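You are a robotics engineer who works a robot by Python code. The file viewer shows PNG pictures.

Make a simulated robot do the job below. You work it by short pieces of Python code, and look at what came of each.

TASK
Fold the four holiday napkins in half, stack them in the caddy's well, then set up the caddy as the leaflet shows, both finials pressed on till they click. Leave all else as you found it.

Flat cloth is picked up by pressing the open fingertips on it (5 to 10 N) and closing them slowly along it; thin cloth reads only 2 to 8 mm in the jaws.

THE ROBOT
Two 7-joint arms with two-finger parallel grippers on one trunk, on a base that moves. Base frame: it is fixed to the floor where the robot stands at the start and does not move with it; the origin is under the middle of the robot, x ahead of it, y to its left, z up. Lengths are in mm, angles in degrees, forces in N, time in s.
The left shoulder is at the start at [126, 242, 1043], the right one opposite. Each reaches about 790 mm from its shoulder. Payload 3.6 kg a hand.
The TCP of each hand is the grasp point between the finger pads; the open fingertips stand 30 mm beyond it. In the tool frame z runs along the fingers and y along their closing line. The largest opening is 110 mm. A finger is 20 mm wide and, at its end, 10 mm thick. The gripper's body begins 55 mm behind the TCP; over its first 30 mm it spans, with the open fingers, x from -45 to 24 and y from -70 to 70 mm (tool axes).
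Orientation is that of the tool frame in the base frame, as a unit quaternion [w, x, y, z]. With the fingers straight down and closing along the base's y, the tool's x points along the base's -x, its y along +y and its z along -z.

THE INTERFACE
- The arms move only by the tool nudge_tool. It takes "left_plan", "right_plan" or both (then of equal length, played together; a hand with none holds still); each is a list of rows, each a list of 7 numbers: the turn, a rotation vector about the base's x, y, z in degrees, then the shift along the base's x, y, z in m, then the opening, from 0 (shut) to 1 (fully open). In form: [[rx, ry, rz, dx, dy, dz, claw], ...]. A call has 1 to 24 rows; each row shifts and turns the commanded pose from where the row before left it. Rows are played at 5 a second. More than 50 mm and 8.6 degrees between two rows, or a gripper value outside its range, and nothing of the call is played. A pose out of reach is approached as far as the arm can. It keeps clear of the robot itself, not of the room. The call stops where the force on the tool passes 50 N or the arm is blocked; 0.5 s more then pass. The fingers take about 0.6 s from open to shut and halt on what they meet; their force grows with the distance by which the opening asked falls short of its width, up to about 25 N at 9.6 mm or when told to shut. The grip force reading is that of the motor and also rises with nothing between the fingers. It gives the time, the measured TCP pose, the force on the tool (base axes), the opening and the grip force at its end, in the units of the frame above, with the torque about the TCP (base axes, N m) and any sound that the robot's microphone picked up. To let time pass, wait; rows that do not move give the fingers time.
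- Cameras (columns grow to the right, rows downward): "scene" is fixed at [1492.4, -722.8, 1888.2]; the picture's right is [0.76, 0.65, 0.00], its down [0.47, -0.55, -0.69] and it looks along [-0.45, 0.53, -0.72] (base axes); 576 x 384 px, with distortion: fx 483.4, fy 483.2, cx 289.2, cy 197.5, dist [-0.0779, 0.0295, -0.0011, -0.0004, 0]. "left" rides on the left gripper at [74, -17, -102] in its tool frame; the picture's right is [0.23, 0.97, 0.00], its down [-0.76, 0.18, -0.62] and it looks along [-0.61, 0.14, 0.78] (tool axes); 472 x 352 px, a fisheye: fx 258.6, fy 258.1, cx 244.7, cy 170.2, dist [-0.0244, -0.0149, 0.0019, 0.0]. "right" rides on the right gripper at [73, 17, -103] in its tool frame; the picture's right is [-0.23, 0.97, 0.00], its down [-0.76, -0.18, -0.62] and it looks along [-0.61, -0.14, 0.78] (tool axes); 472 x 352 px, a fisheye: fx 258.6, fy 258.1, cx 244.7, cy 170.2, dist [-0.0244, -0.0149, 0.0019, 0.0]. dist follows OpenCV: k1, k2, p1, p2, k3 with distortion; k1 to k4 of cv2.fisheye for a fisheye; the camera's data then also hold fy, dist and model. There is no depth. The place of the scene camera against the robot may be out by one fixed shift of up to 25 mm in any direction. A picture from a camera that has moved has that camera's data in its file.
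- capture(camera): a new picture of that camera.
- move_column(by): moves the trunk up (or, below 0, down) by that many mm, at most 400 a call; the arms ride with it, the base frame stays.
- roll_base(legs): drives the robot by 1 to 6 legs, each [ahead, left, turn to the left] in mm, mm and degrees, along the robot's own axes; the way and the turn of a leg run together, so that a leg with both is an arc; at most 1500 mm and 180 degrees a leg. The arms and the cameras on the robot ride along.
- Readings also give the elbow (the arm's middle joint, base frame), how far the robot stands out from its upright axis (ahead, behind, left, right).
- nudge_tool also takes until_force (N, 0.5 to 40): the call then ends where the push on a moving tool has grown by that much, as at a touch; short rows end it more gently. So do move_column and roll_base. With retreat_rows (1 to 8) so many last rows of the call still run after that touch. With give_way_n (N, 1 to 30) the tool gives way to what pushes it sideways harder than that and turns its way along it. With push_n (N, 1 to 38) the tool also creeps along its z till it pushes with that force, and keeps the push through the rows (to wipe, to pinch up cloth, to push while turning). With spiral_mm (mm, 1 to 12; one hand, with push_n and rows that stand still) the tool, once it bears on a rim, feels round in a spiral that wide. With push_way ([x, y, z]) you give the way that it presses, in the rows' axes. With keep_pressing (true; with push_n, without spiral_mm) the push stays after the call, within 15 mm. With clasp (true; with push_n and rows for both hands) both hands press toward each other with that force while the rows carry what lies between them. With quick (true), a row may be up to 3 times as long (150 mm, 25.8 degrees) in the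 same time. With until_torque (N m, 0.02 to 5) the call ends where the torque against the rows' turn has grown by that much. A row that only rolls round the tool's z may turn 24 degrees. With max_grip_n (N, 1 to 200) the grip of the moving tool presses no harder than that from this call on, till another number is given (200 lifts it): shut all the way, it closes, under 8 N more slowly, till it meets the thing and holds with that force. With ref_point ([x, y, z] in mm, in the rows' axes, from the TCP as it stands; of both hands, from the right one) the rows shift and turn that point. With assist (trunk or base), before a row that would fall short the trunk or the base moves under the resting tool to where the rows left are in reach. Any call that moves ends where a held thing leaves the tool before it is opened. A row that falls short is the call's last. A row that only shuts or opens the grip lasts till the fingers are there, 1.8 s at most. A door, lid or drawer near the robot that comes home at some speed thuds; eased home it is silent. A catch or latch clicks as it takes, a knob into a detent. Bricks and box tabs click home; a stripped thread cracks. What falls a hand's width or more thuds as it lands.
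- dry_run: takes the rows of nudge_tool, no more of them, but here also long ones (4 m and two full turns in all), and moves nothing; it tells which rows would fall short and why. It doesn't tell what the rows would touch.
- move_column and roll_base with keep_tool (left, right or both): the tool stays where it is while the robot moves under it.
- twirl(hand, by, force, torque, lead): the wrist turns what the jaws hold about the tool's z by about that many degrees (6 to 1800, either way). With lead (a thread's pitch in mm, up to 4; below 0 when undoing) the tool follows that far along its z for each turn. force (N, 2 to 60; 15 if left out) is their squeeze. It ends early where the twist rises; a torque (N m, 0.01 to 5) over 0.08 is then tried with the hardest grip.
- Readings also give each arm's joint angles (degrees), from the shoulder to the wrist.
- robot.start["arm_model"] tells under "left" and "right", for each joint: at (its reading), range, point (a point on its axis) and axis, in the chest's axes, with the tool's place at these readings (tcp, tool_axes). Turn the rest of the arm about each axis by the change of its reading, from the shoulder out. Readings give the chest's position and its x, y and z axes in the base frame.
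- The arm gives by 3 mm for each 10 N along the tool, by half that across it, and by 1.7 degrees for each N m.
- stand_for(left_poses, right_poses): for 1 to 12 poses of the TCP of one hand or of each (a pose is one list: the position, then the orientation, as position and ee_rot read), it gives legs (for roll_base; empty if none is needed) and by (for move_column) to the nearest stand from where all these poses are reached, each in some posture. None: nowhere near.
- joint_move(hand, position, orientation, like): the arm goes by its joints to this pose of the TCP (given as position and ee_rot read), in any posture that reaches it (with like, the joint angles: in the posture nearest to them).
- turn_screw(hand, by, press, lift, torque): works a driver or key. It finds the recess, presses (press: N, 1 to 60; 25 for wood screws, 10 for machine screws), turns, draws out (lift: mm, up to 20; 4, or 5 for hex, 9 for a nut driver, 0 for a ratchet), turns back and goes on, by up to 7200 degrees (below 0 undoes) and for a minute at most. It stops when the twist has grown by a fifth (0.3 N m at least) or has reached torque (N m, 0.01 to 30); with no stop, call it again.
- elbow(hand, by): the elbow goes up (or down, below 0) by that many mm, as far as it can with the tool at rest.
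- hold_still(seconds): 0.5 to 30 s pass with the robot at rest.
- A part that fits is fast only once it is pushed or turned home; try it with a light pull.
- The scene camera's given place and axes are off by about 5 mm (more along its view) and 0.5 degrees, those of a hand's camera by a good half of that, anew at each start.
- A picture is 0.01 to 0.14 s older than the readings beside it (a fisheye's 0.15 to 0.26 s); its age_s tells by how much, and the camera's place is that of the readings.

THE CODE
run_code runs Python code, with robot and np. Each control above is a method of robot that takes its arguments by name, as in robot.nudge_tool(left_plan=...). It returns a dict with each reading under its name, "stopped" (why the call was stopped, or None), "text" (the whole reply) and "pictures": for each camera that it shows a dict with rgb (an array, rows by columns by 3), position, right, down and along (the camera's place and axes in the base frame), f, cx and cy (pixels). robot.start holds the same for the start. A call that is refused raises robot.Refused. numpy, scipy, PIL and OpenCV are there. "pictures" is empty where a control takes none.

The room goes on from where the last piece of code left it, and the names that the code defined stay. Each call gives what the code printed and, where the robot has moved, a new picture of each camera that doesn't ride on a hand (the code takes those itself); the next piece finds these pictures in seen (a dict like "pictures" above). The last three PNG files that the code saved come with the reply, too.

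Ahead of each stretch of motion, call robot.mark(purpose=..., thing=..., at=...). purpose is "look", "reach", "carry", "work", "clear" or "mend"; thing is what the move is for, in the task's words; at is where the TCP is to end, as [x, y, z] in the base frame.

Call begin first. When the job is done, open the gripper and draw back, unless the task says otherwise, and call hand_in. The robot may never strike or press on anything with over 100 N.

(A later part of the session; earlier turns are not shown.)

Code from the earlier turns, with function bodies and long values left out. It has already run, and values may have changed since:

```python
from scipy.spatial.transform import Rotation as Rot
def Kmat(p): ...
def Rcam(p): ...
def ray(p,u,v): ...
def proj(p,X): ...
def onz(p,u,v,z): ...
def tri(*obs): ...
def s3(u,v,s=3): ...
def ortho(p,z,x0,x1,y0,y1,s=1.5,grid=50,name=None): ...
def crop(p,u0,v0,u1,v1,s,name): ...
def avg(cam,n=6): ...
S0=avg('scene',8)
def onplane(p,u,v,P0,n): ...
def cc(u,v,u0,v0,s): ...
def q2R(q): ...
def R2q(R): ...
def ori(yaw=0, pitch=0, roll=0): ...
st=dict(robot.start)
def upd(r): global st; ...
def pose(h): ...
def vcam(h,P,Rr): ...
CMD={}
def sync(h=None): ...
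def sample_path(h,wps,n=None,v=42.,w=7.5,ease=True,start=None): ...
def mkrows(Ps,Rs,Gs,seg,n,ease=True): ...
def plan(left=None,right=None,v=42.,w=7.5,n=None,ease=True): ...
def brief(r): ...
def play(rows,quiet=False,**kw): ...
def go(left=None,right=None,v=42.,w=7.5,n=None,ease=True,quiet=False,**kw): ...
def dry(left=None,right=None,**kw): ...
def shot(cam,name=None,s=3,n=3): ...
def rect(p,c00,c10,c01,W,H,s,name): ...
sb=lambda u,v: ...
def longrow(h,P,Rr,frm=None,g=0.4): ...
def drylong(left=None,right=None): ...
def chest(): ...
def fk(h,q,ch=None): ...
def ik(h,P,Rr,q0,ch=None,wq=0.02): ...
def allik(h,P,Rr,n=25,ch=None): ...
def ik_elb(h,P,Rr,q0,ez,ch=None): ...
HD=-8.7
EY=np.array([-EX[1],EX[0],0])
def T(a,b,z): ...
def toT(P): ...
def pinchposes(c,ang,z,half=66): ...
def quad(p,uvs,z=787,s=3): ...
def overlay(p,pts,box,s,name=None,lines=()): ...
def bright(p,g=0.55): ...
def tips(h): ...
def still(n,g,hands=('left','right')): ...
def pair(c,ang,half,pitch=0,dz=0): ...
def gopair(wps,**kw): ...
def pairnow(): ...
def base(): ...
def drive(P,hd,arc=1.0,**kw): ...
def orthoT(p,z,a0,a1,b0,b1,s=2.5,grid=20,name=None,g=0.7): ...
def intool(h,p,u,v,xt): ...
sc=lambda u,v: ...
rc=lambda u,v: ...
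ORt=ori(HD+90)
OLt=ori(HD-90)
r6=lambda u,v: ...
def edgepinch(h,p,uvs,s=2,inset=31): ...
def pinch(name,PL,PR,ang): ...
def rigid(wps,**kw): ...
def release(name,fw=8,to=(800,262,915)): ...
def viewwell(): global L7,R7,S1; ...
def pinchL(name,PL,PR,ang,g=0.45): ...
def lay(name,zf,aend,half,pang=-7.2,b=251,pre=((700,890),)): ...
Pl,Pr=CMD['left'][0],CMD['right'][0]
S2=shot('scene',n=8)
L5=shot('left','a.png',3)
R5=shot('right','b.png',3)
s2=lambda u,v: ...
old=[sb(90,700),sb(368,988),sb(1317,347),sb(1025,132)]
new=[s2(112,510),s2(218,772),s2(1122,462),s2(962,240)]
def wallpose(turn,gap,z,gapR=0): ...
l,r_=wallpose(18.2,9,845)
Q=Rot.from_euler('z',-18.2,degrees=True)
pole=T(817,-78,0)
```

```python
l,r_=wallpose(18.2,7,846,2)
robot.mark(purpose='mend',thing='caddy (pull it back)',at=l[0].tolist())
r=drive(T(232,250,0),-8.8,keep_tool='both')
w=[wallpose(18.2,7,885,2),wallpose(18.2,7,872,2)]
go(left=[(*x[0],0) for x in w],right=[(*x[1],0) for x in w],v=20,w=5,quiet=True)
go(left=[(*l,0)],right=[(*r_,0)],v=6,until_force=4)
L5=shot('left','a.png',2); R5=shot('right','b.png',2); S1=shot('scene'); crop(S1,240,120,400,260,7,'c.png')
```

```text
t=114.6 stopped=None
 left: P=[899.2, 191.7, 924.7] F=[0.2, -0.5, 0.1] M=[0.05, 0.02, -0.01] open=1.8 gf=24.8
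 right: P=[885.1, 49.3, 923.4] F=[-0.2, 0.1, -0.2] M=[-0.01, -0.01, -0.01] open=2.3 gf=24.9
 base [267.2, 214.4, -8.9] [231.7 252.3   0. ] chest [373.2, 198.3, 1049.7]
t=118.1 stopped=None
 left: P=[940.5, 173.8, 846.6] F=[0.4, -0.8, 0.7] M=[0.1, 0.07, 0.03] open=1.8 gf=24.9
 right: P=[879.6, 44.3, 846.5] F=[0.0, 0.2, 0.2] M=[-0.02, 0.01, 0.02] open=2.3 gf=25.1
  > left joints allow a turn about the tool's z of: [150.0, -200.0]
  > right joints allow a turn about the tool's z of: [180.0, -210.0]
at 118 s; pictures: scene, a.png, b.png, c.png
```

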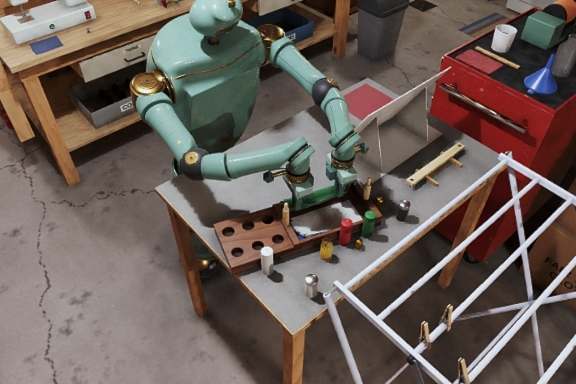

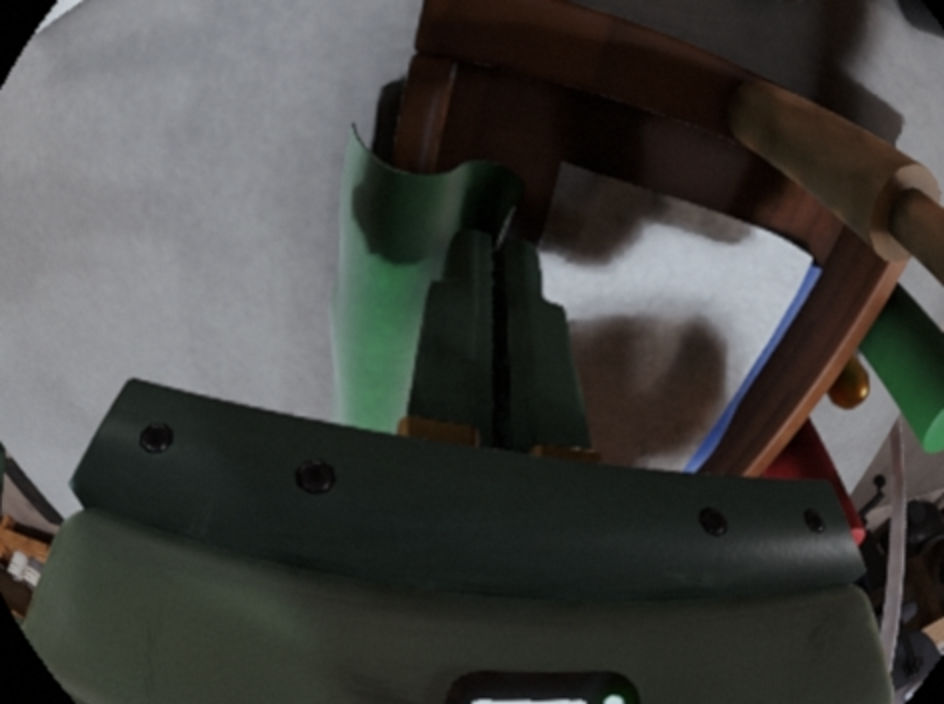

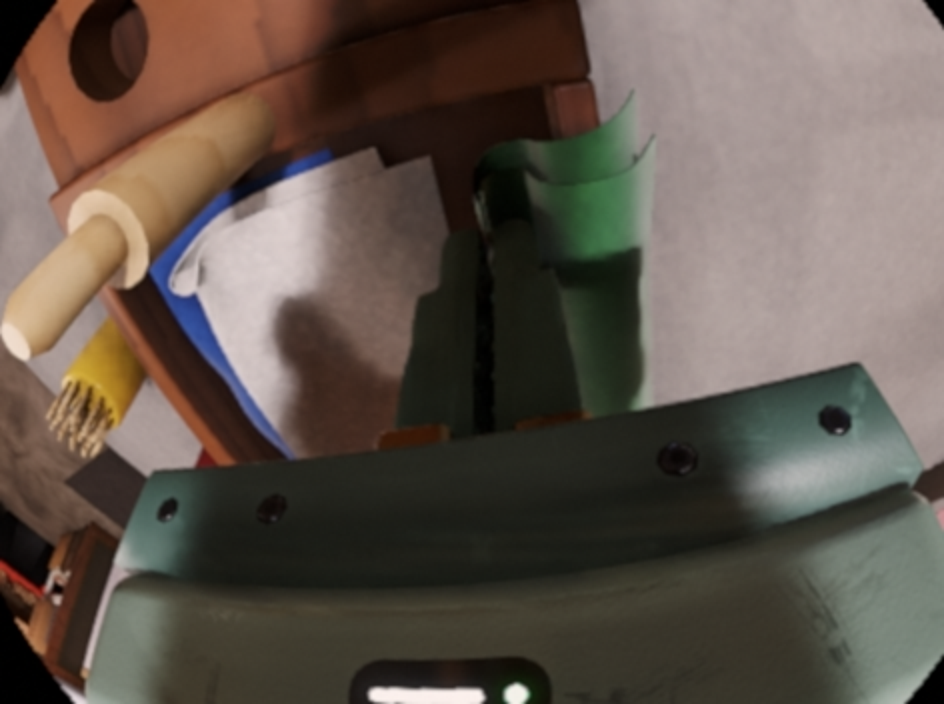

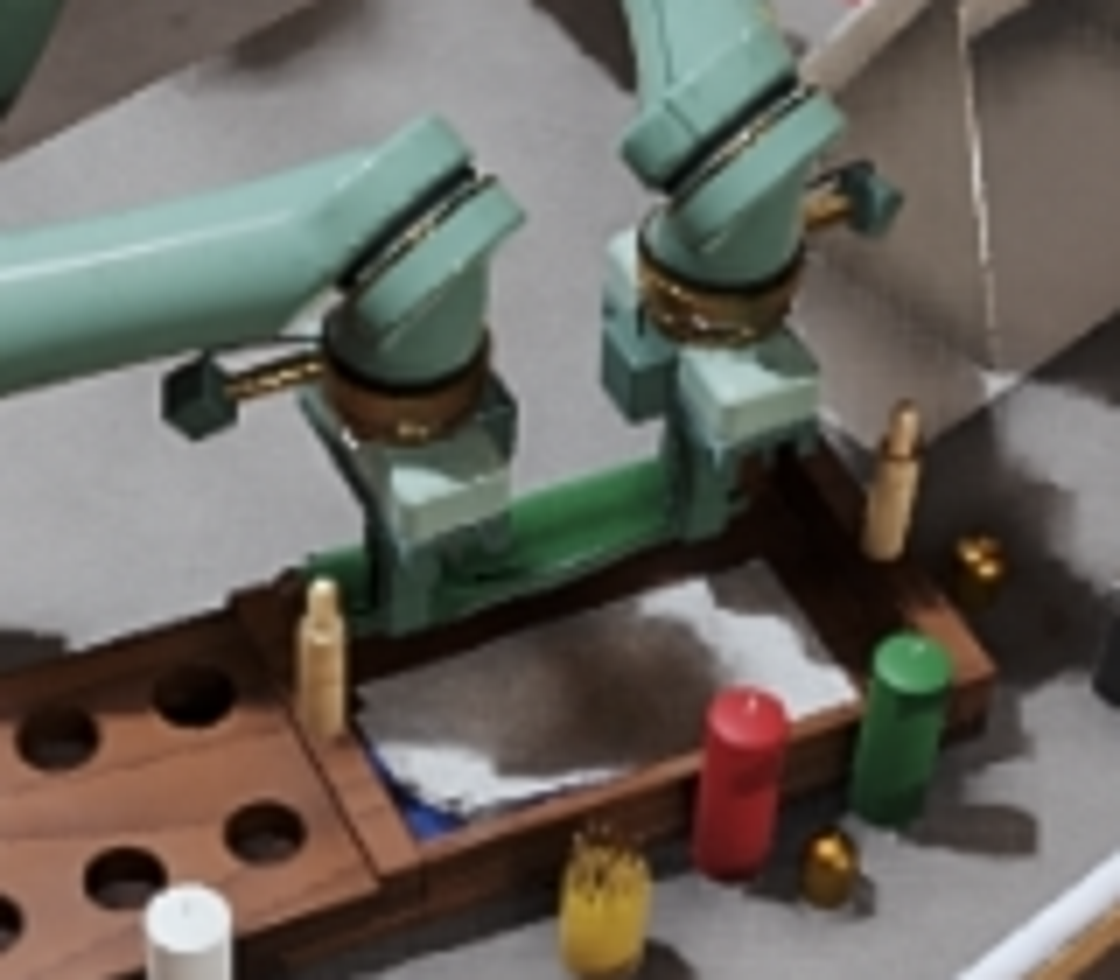

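```python
w=[wallpose(t,g,846,2) for t,g in((17.8,1),(13.5,0),(9,0),(4.5,0),(0.3,0))]
robot.mark(purpose='mend',thing='caddy (pull it back)',at=w[-1][0][0].tolist())
go(left=[(*x[0],0) for x in w],right=[(*x[1],0) for x in w],v=10,until_force=15)
L5=shot('left'); R5=shot('right'); S2=shot('scene',n=6); crop(S2,195,140,435,310,6,'c.png')
orthoT(L5,825,700,930,200,440,3,name='a.png'); orthoT(R5,825,700,930,40,300,3,name='b.png')
```

```text
t=124.0 stopped=None
 left: P=[812.5, 201.1, 845.8] F=[2.7, -0.5, 0.1] M=[0.03, -0.1, -0.03] open=1.8 gf=24.9
 right: P=[794.9, 59.8, 846.0] F=[1.9, -0.7, 0.3] M=[-0.04, -0.02, -0.01] open=2.3 gf=24.5
  > left joints allow a turn about the tool's z of: [220.0, -190.0]
  > right joints allow a turn about the tool's z of: [190.0, -220.0]
at 124 s; pictures: scene, c.png, a.png, b.png
```

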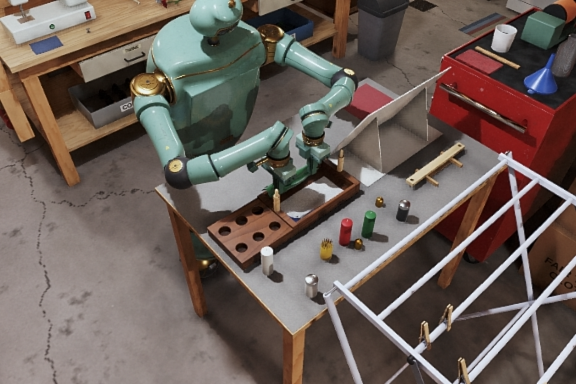

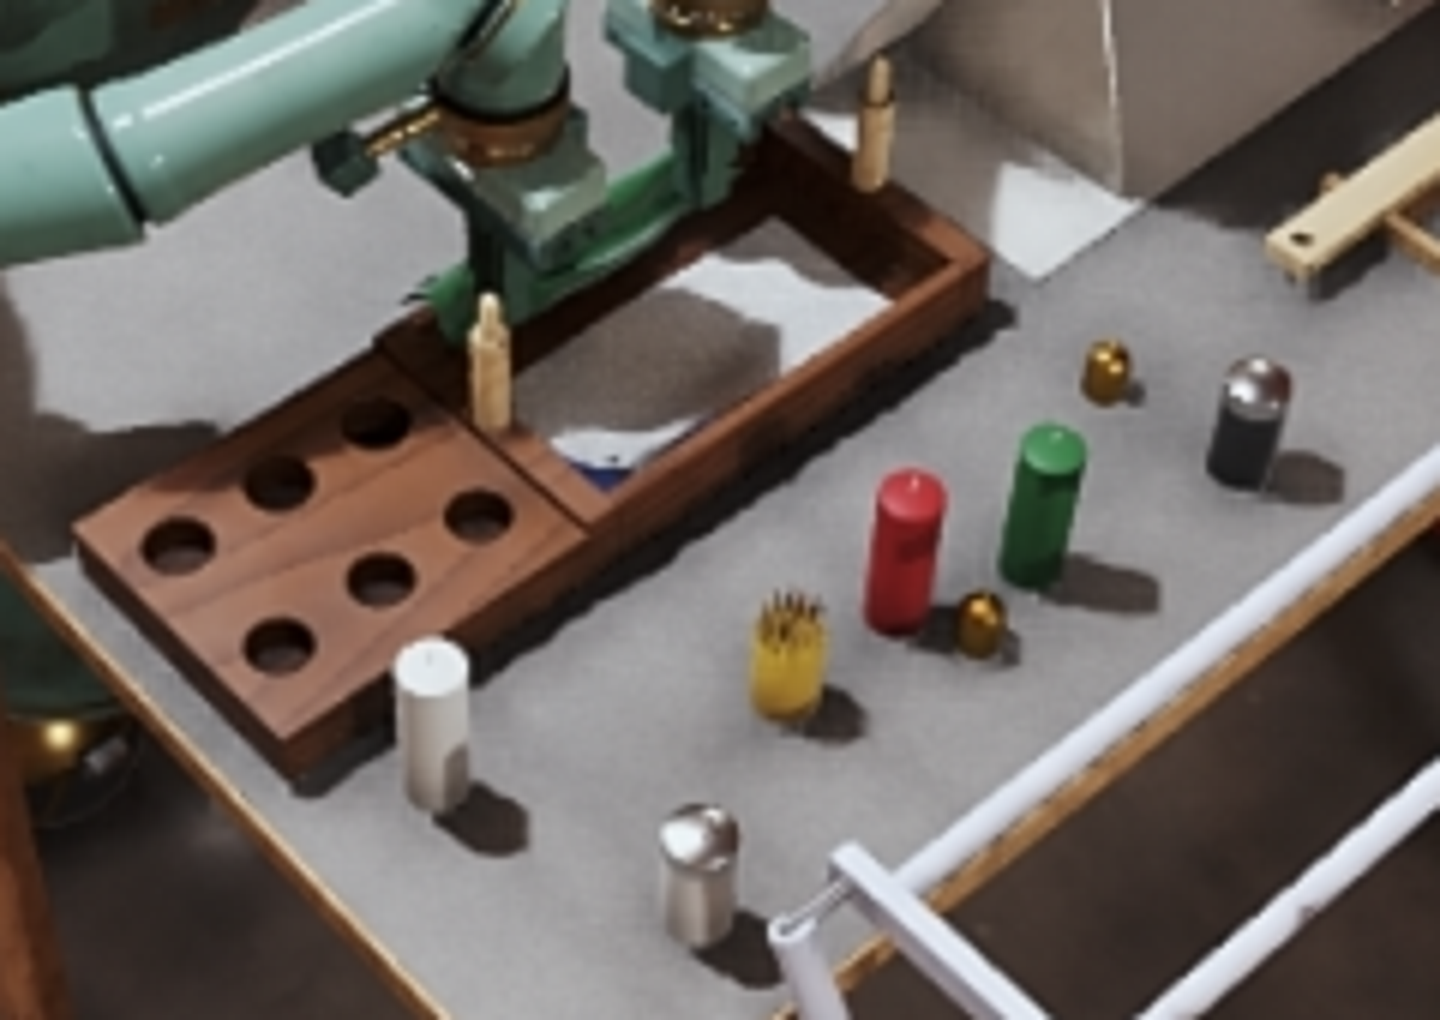

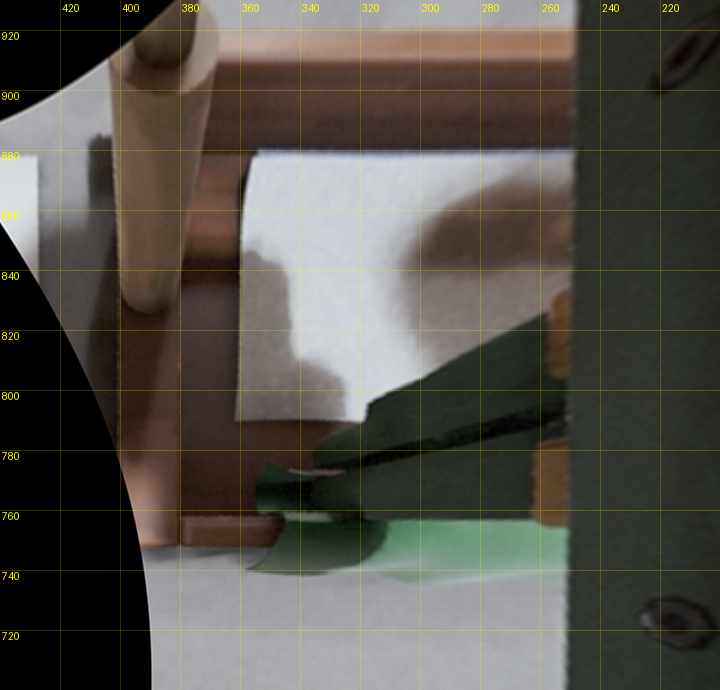

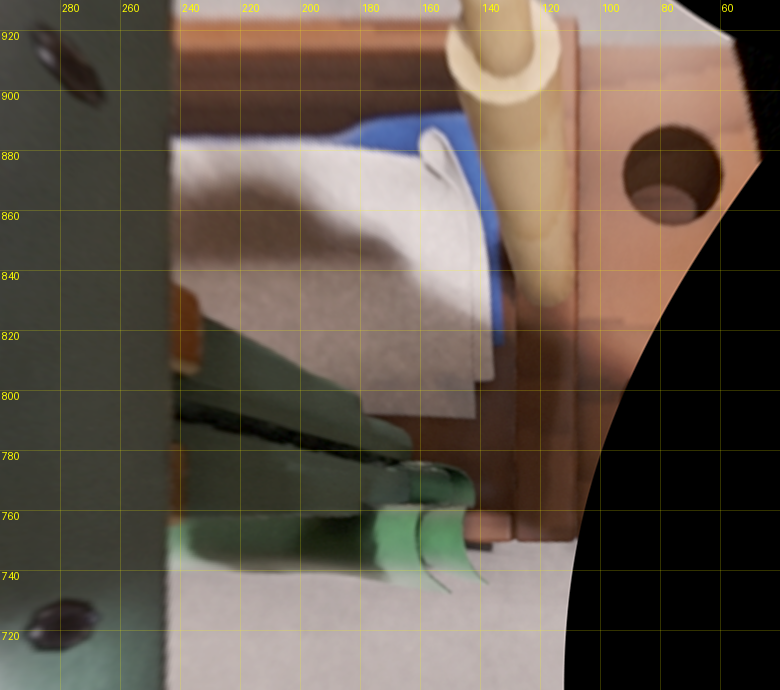

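```python
def lay2(name,pts,half,pang=-7.4,b=255,**kw):
    robot.mark(purpose='carry',thing=name,at=T(pts[-1][0],b,pts[-1][1]).tolist())
    e=np.array([-np.sin(np.radians(pang)),np.cos(np.radians(pang)),0])
    return go(left=[(T(a,b,z)+half*e,OLt,0) for a,z in pts],right=[(T(a,b,z)-half*e,ORt,0) for a,z in pts],**kw)
sync()
lay2('green napkin',[(800,853),(830,854),(853,847),(873,840)],71.2,b=256,v=14,until_force=5)
L5=shot('left','a.png',2); R5=shot('right','b.png',2); S1=shot('scene'); crop(S1,240,120,380,240,8,'c.png')
```

```text
t=128.6 stopped=None
 left: P=[909.5, 191.6, 840.2] F=[0.2, -0.6, 0.0] M=[0.07, 0.03, 0.0] open=1.8 gf=24.7
 right: P=[891.6, 50.1, 840.1] F=[-0.3, 0.3, 0.0] M=[-0.02, -0.03, -0.02] open=2.3 gf=25.5
  > left joints allow a turn about the tool's z of: [190.0, -200.0]
  > right joints allow a turn about the tool's z of: [180.0, -180.0]
at 129 s; pictures: scene, a.png, b.png, c.png
```

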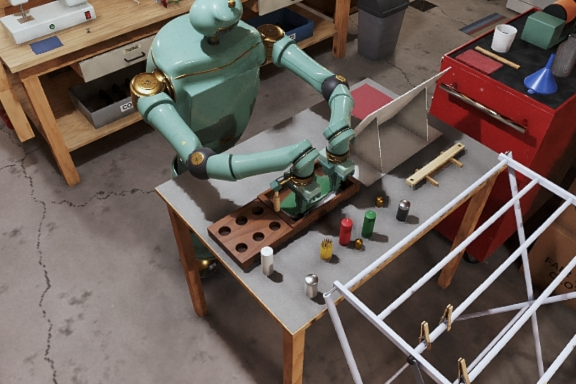

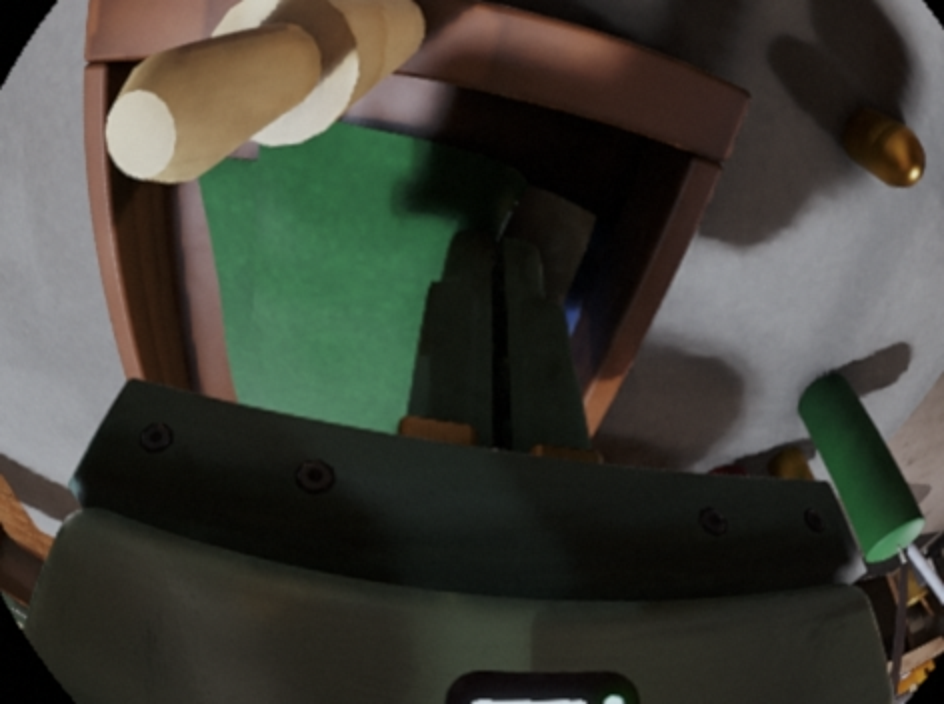

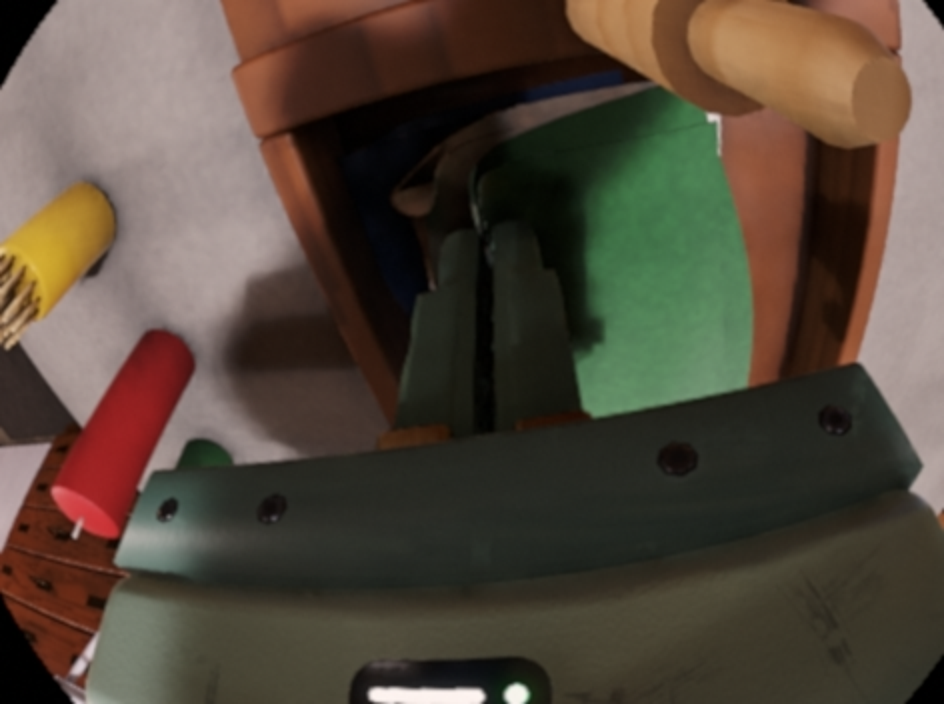

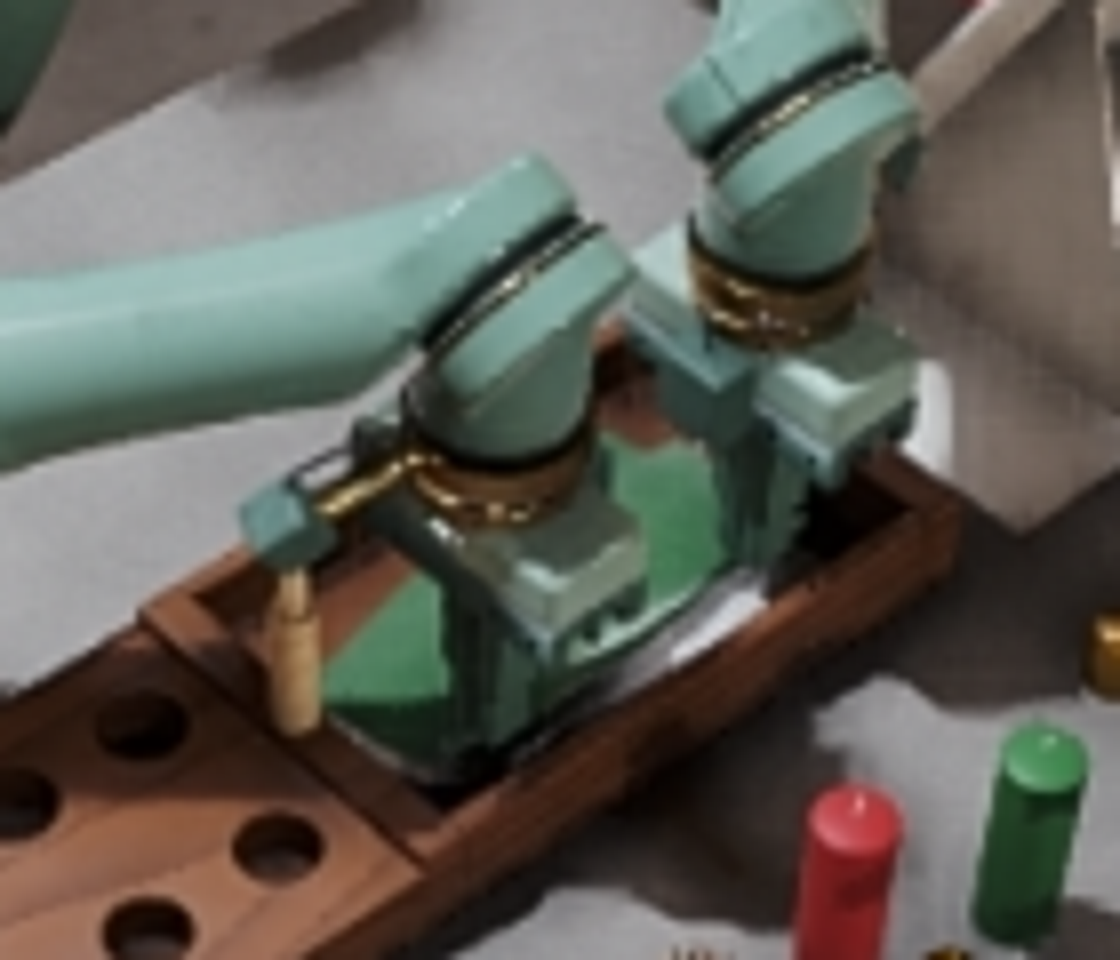

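```python
release('green napkin'); viewwell()
```

```text
t=131.8 stopped=None
 left: P=[841.3, 207.7, 915.5] F=[0.3, -0.8, -0.1] M=[0.1, 0.02, 0.0] open=45.0 gf=0.0
 right: P=[819.4, 68.4, 915.0] F=[-0.1, 0.0, 0.2] M=[0.0, 0.0, 0.0] open=42.3 gf=0.1
  > left joints allow a turn about the tool's z of: [220.0, -200.0]
  > right joints allow a turn about the tool's z of: [190.0, -220.0]
at 132 s; pictures: scene, a.png, b.png, c.png
```

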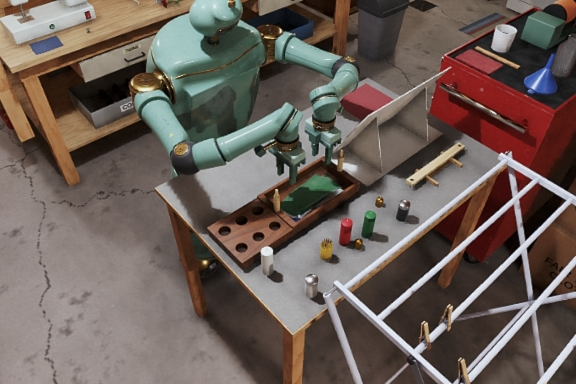

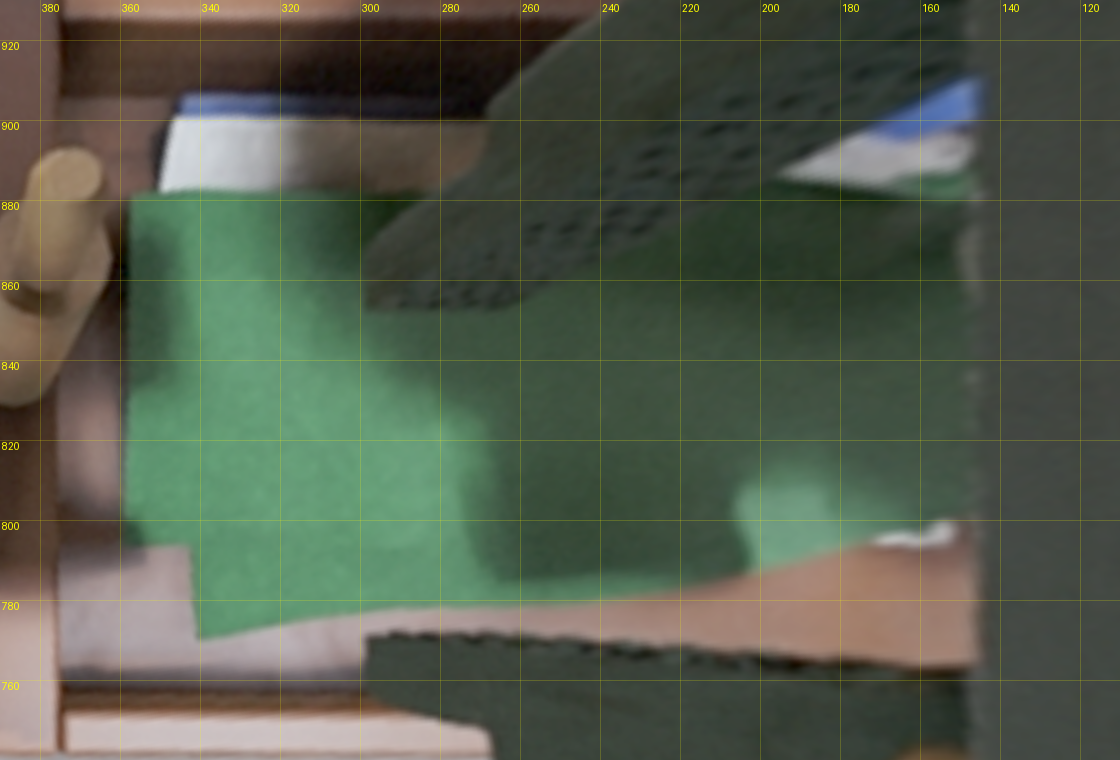

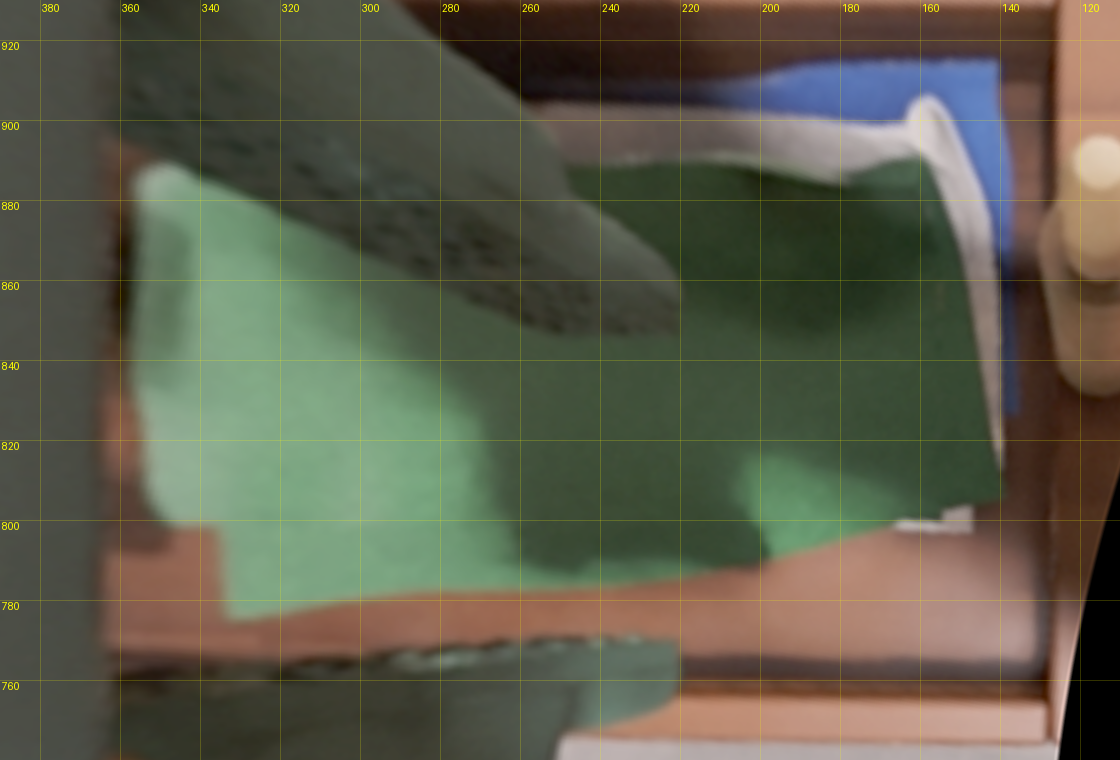

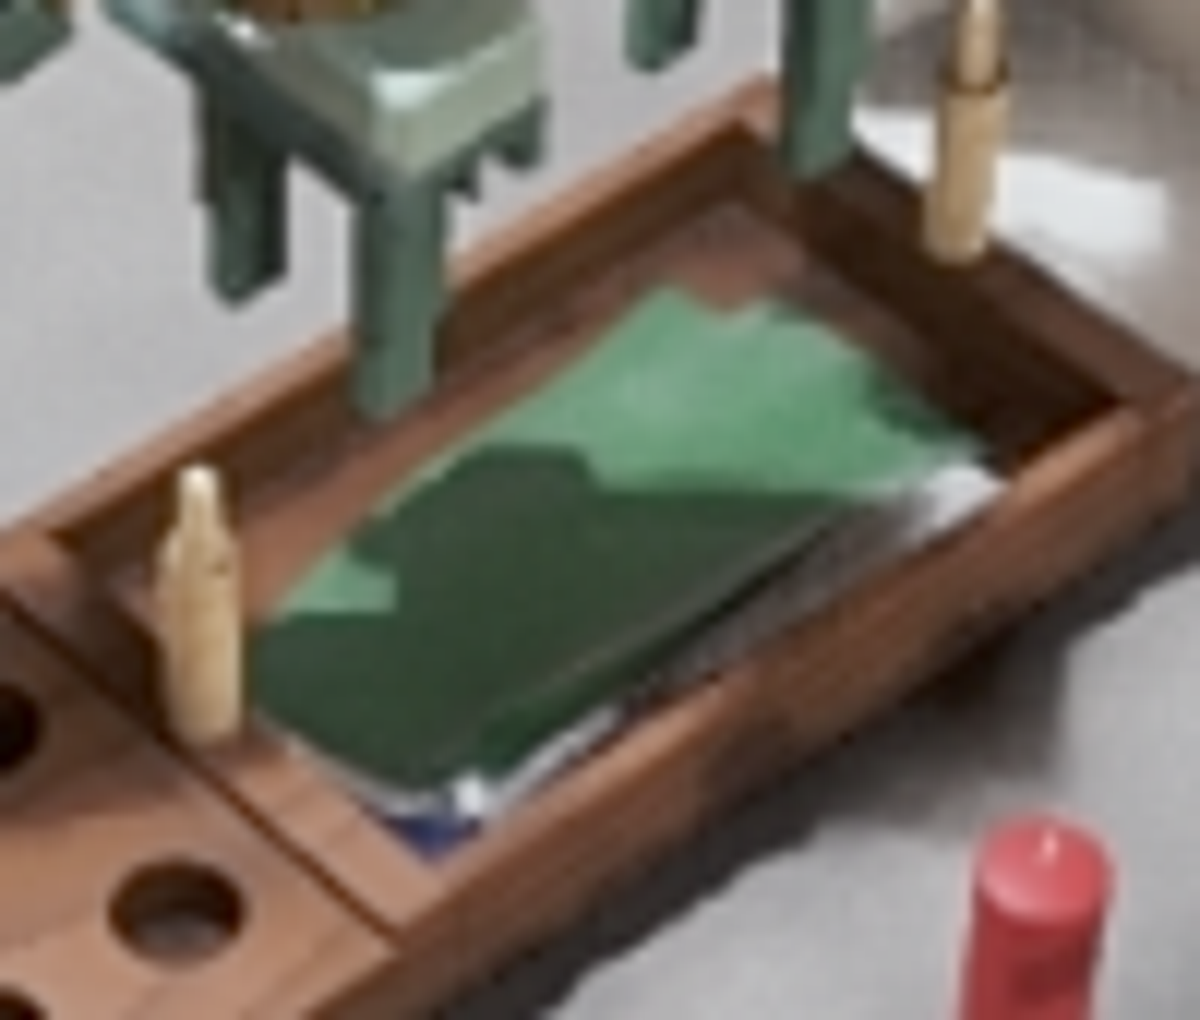

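```python
robot.mark(purpose='reach',thing='red napkin',at=T(599,781,862).tolist())
gopair([(T(715,300,905),-8.4,70,0,0.3),(T(641,352,862),-8.2,70,0,0.3)],v=40,quiet=True)
r=drive(T(190,681,0),-8.8)
L8=shot('left','a.png',2); R8=shot('right','b.png',2); print(toT(pairnow()[0]),toT(st['left_elbow']))
```

```text
t=136.8 stopped=None
 left: P=[721.5, 752.6, 863.0] F=[-0.2, -0.7, 0.0] M=[0.08, -0.03, 0.01] open=34.0 gf=0.1
 right: P=[700.6, 613.4, 863.0] F=[0.0, 0.2, 0.2] M=[-0.02, 0.01, 0.0] open=34.3 gf=0.1
 base [285.2, 646.9, -8.9] [184.1 682.6   0. ] chest [396.6, 630.0, 1049.7]
[599.6 782.7 863. ] [ 547.2 1132.7 1005. ]
at 137 s; pictures: scene, a.png, b.png
```

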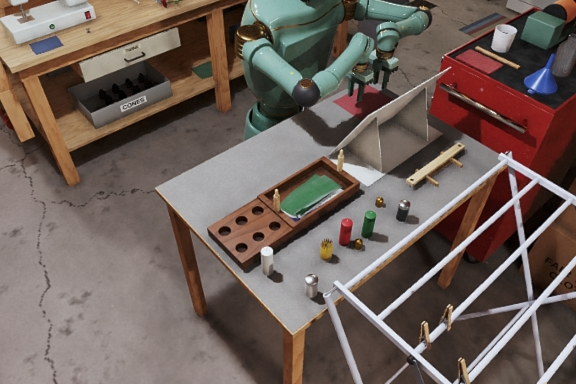

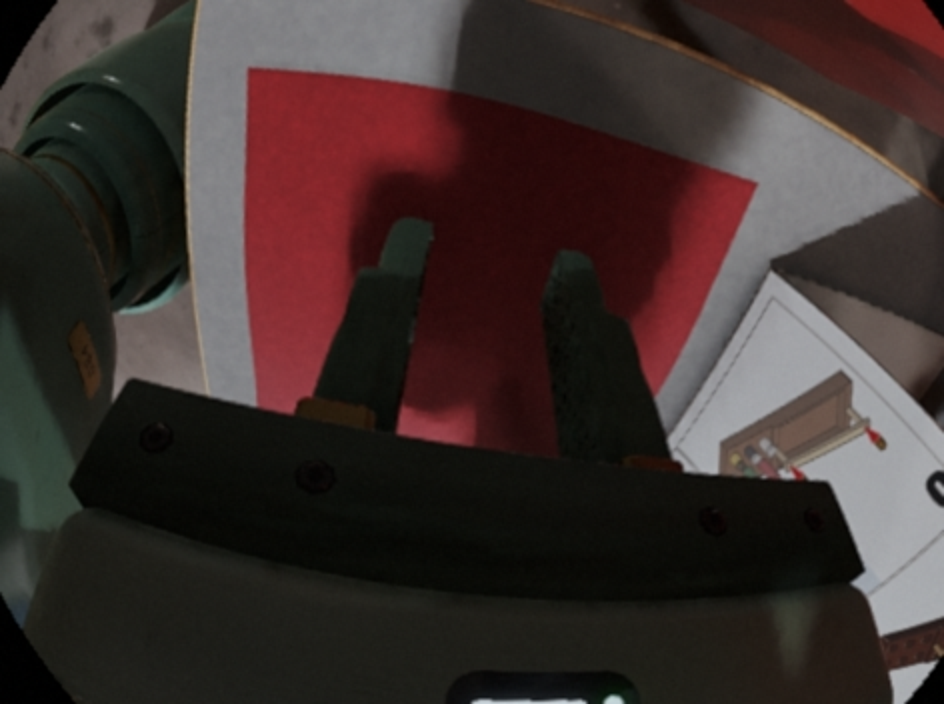

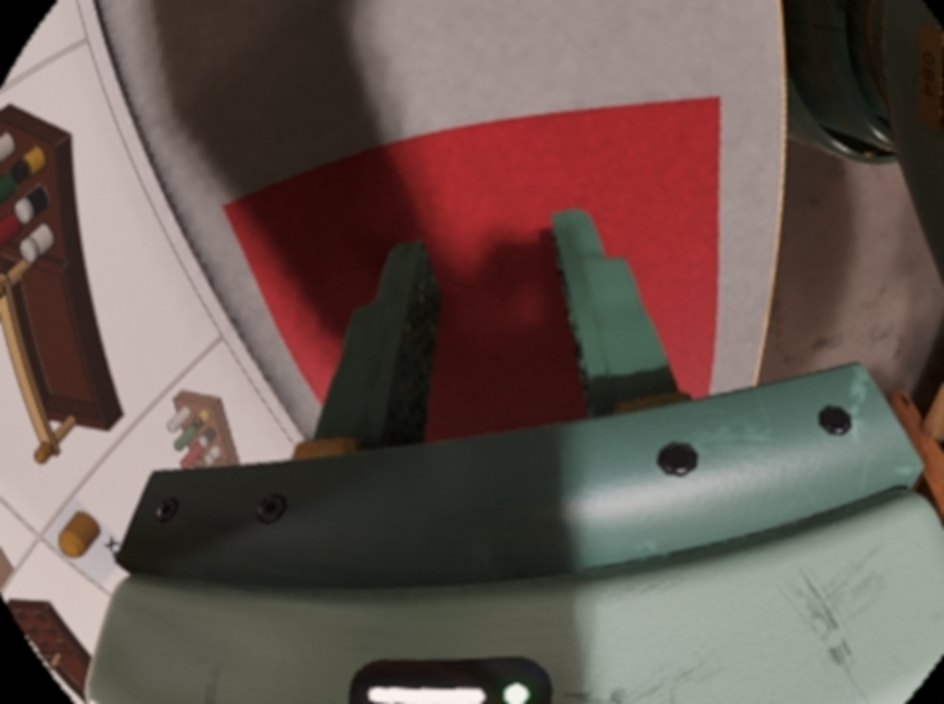

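```python
PL,aL=edgepinch('left',L8,[(248,68),(757,183)]); PR,aR=edgepinch('right',R8,[(224,207),(720,97)])
ang=(aL+aR)/2
PL=np.r_[PL[:2],816.]; PR=np.r_[PR[:2],815.]
robot.mark(purpose='reach',thing='red napkin',at=PL.tolist())
go(left=[(PL,ori(ang-90),0.31)],right=[(PR,ori(ang+90),0.31)],v=16)
robot.mark(purpose='work',thing='red napkin (pinch the fold)',at=PL.tolist())
r=play(still(7,0.31),push_n=8)
```

```text
left len 200.7 ang -8.1 pinch [600.7 859.  783. ]
right len 201.2 ang -8.6 pinch [606.5 716.9 783. ]
t=138.1 stopped=None
 left: P=[723.8, 757.2, 815.4] F=[-0.1, -0.9, 0.3] M=[0.11, -0.01, 0.0] open=34.0 gf=0.1
 right: P=[708.3, 616.8, 815.0] F=[-0.3, 0.2, 0.2] M=[-0.03, -0.04, 0.0] open=34.3 gf=0.1
  > left joints allow a turn about the tool's z of: [230.0, -150.0]
  > right joints allow a turn about the tool's z of: [190.0, -240.0]
t=139.7 stopped=None
 left: P=[723.4, 757.4, 811.9] F=[0.2, 0.2, 7.8] M=[0.15, 0.15, -0.01] open=34.0 gf=0.1
 right: P=[707.4, 616.5, 810.5] F=[-0.2, -0.7, 6.9] M=[-0.1, -0.03, -0.01] open=34.2 gf=0.6
  > left joints allow a turn about the tool's z of: [230.0, -150.0]
  > right joints allow a turn about the tool's z of: [190.0, -240.0]
at 140 s; pictures: scene
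```

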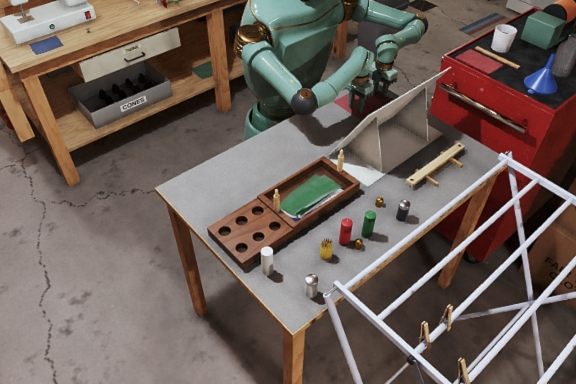

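```python
rv=EY*0.6
r=play({'left':[[*rv,0,0,0,0.31]]+[[0,0,0,0,0,0,0.31]]*2,'right':[[0,0,0,0,0,0,0.31]]*3},push_n=8)
print(pose('left')[1].apply([0,0,1])*57.3,pose('right')[1].apply([0,0,1])*57.3)
```

```text
t=140.6 stopped=None
 left: P=[723.4, 757.2, 811.9] F=[0.7, 2.7, 10.6] M=[0.13, -0.08, 0.0] open=34.0 gf=0.1
 right: P=[707.4, 616.6, 810.5] F=[-0.2, -1.4, 5.8] M=[-0.11, -0.03, -0.01] open=34.1 gf=1.2
  > left joints allow a turn about the tool's z of: [230.0, -150.0]
  > right joints allow a turn about the tool's z of: [190.0, -240.0]
[ -0.3   0.3 -57.3] [  0.3  -0.2 -57.3]
at 141 s; pictures: scene
```

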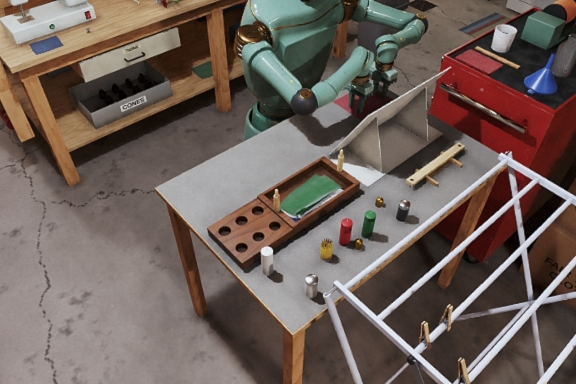

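```python
r=play(still(0,[0.23,0.15,0,0]),push_n=6.5)
L3=shot('left'); R3=shot('right'); crop(bright(L3),0,0,472,260,3,'a.png'); crop(bright(R3),0,0,472,260,3,'b.png')
```

```text
t=142.6 stopped=None
 left: P=[723.2, 757.2, 812.0] F=[1.8, -0.2, 4.5] M=[0.05, -0.08, 0.02] open=2.0 gf=16.4
 right: P=[707.9, 616.5, 810.7] F=[0.2, -0.1, 7.1] M=[-0.08, -0.01, 0.0] open=1.9 gf=17.7
  > left joints allow a turn about the tool's z of: [230.0, -150.0]
  > right joints allow a turn about the tool's z of: [190.0, -240.0]
at 143 s; pictures: scene, a.png, b.png
```

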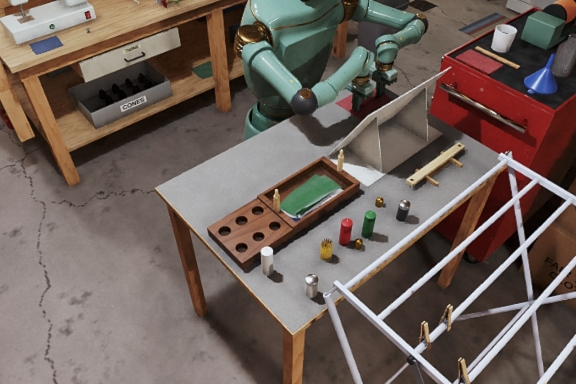

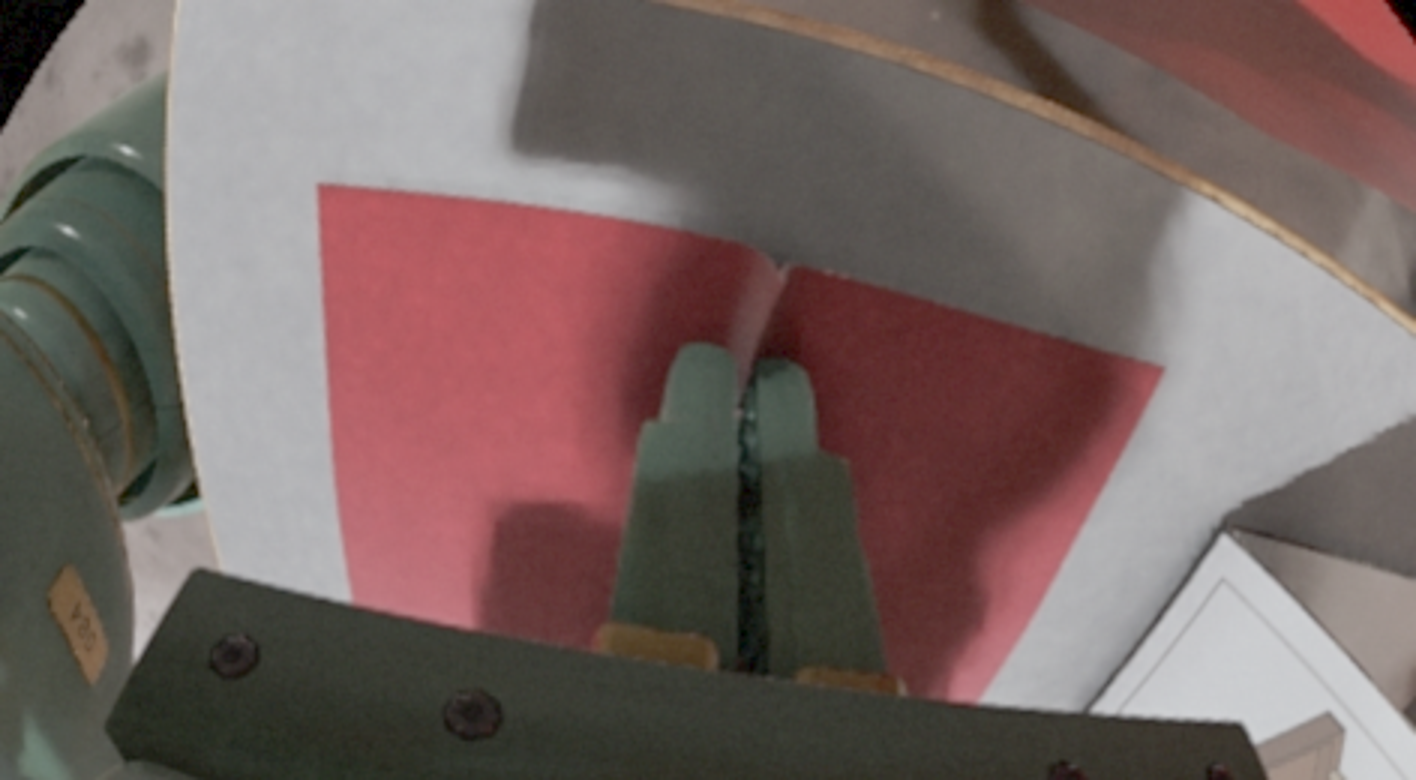

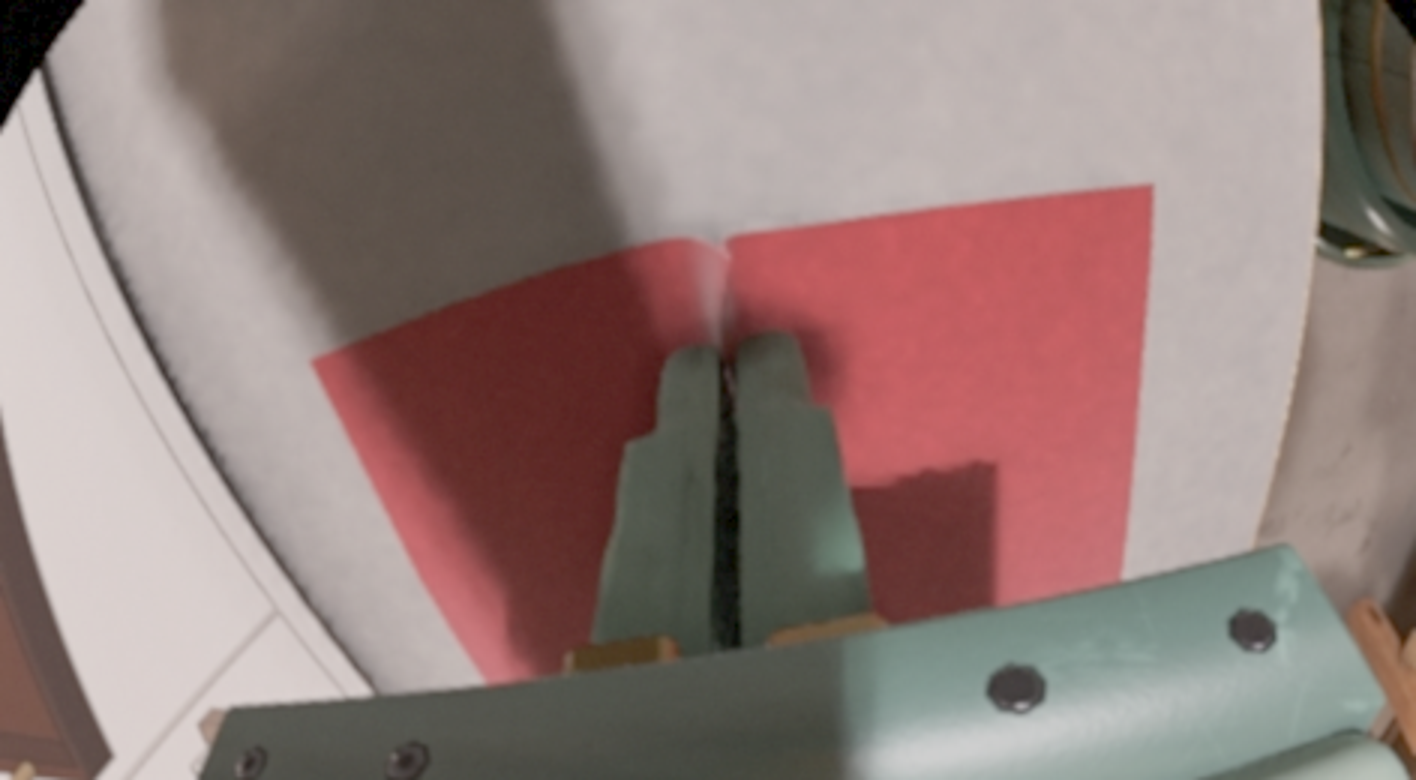

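```python
for h,p,uv in(('left',L3,[(317,183),(1165,368)]),('right',R3,[(311,361),(1154,184)])):
    P,Rr=pose(h); print(h,[Rr.inv().apply(onz(p,*s3(*x,3),783)-P) for x in uv])
sync(); c,ang,half=pairnow(); print(ang,half)
robot.mark(purpose='work',thing='red napkin (fold in half)',at=T(640,686,918).tolist())
rigid([(c+T(0,0,45),0,0),(c+T(4,-20,92),0,0),(T(640,686,920),-0.4,0)],v=24)
robot.mark(purpose='carry',thing='red napkin',at=T(670,255,918).tolist())
r=drive(T(215,252,0),-8.8)
L3=shot('left','a.png',2); R3=shot('right','b.png',2); S1=shot('scene',n=6); crop(S1,225,100,335,200,9,'c.png'); print(toT(pairnow()[0]),pairnow()[1:])
```

```text
left [array([ 30.9, -86.5,  29.4]), array([31.3, 85.8, 28.7])]
right [array([ 31.8, -83.8,  28. ]), array([31. , 86.4, 27.5])]
-6.206072656809961 70.76471578406857
t=144.8 stopped=None
 left: P=[745.1, 651.0, 919.4] F=[-0.1, -1.1, 0.1] M=[0.14, -0.02, 0.02] open=2.0 gf=16.1
 right: P=[728.6, 511.1, 915.8] F=[0.3, 0.1, 0.3] M=[-0.02, 0.04, 0.01] open=1.9 gf=18.1
  > left joints allow a turn about the tool's z of: [240.0, -190.0]
  > right joints allow a turn about the tool's z of: [190.0, -240.0]
t=147.8 stopped=None
 left: P=[710.0, 216.3, 918.8] F=[-0.2, -0.4, 0.0] M=[0.03, -0.02, 0.01] open=2.0 gf=16.6
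 right: P=[694.0, 76.1, 916.1] F=[-0.2, -0.2, -0.1] M=[0.02, -0.02, 0.0] open=1.9 gf=18.0
 base [255.3, 209.2, -8.7] [220.7 245.4   0. ] chest [362.0, 193.8, 1049.6]
[671.8 250.7 917.5] (np.float64(-6.510580946343215), np.float64(70.55501399617182))
at 148 s; pictures: scene, a.png, b.png, c.png
```

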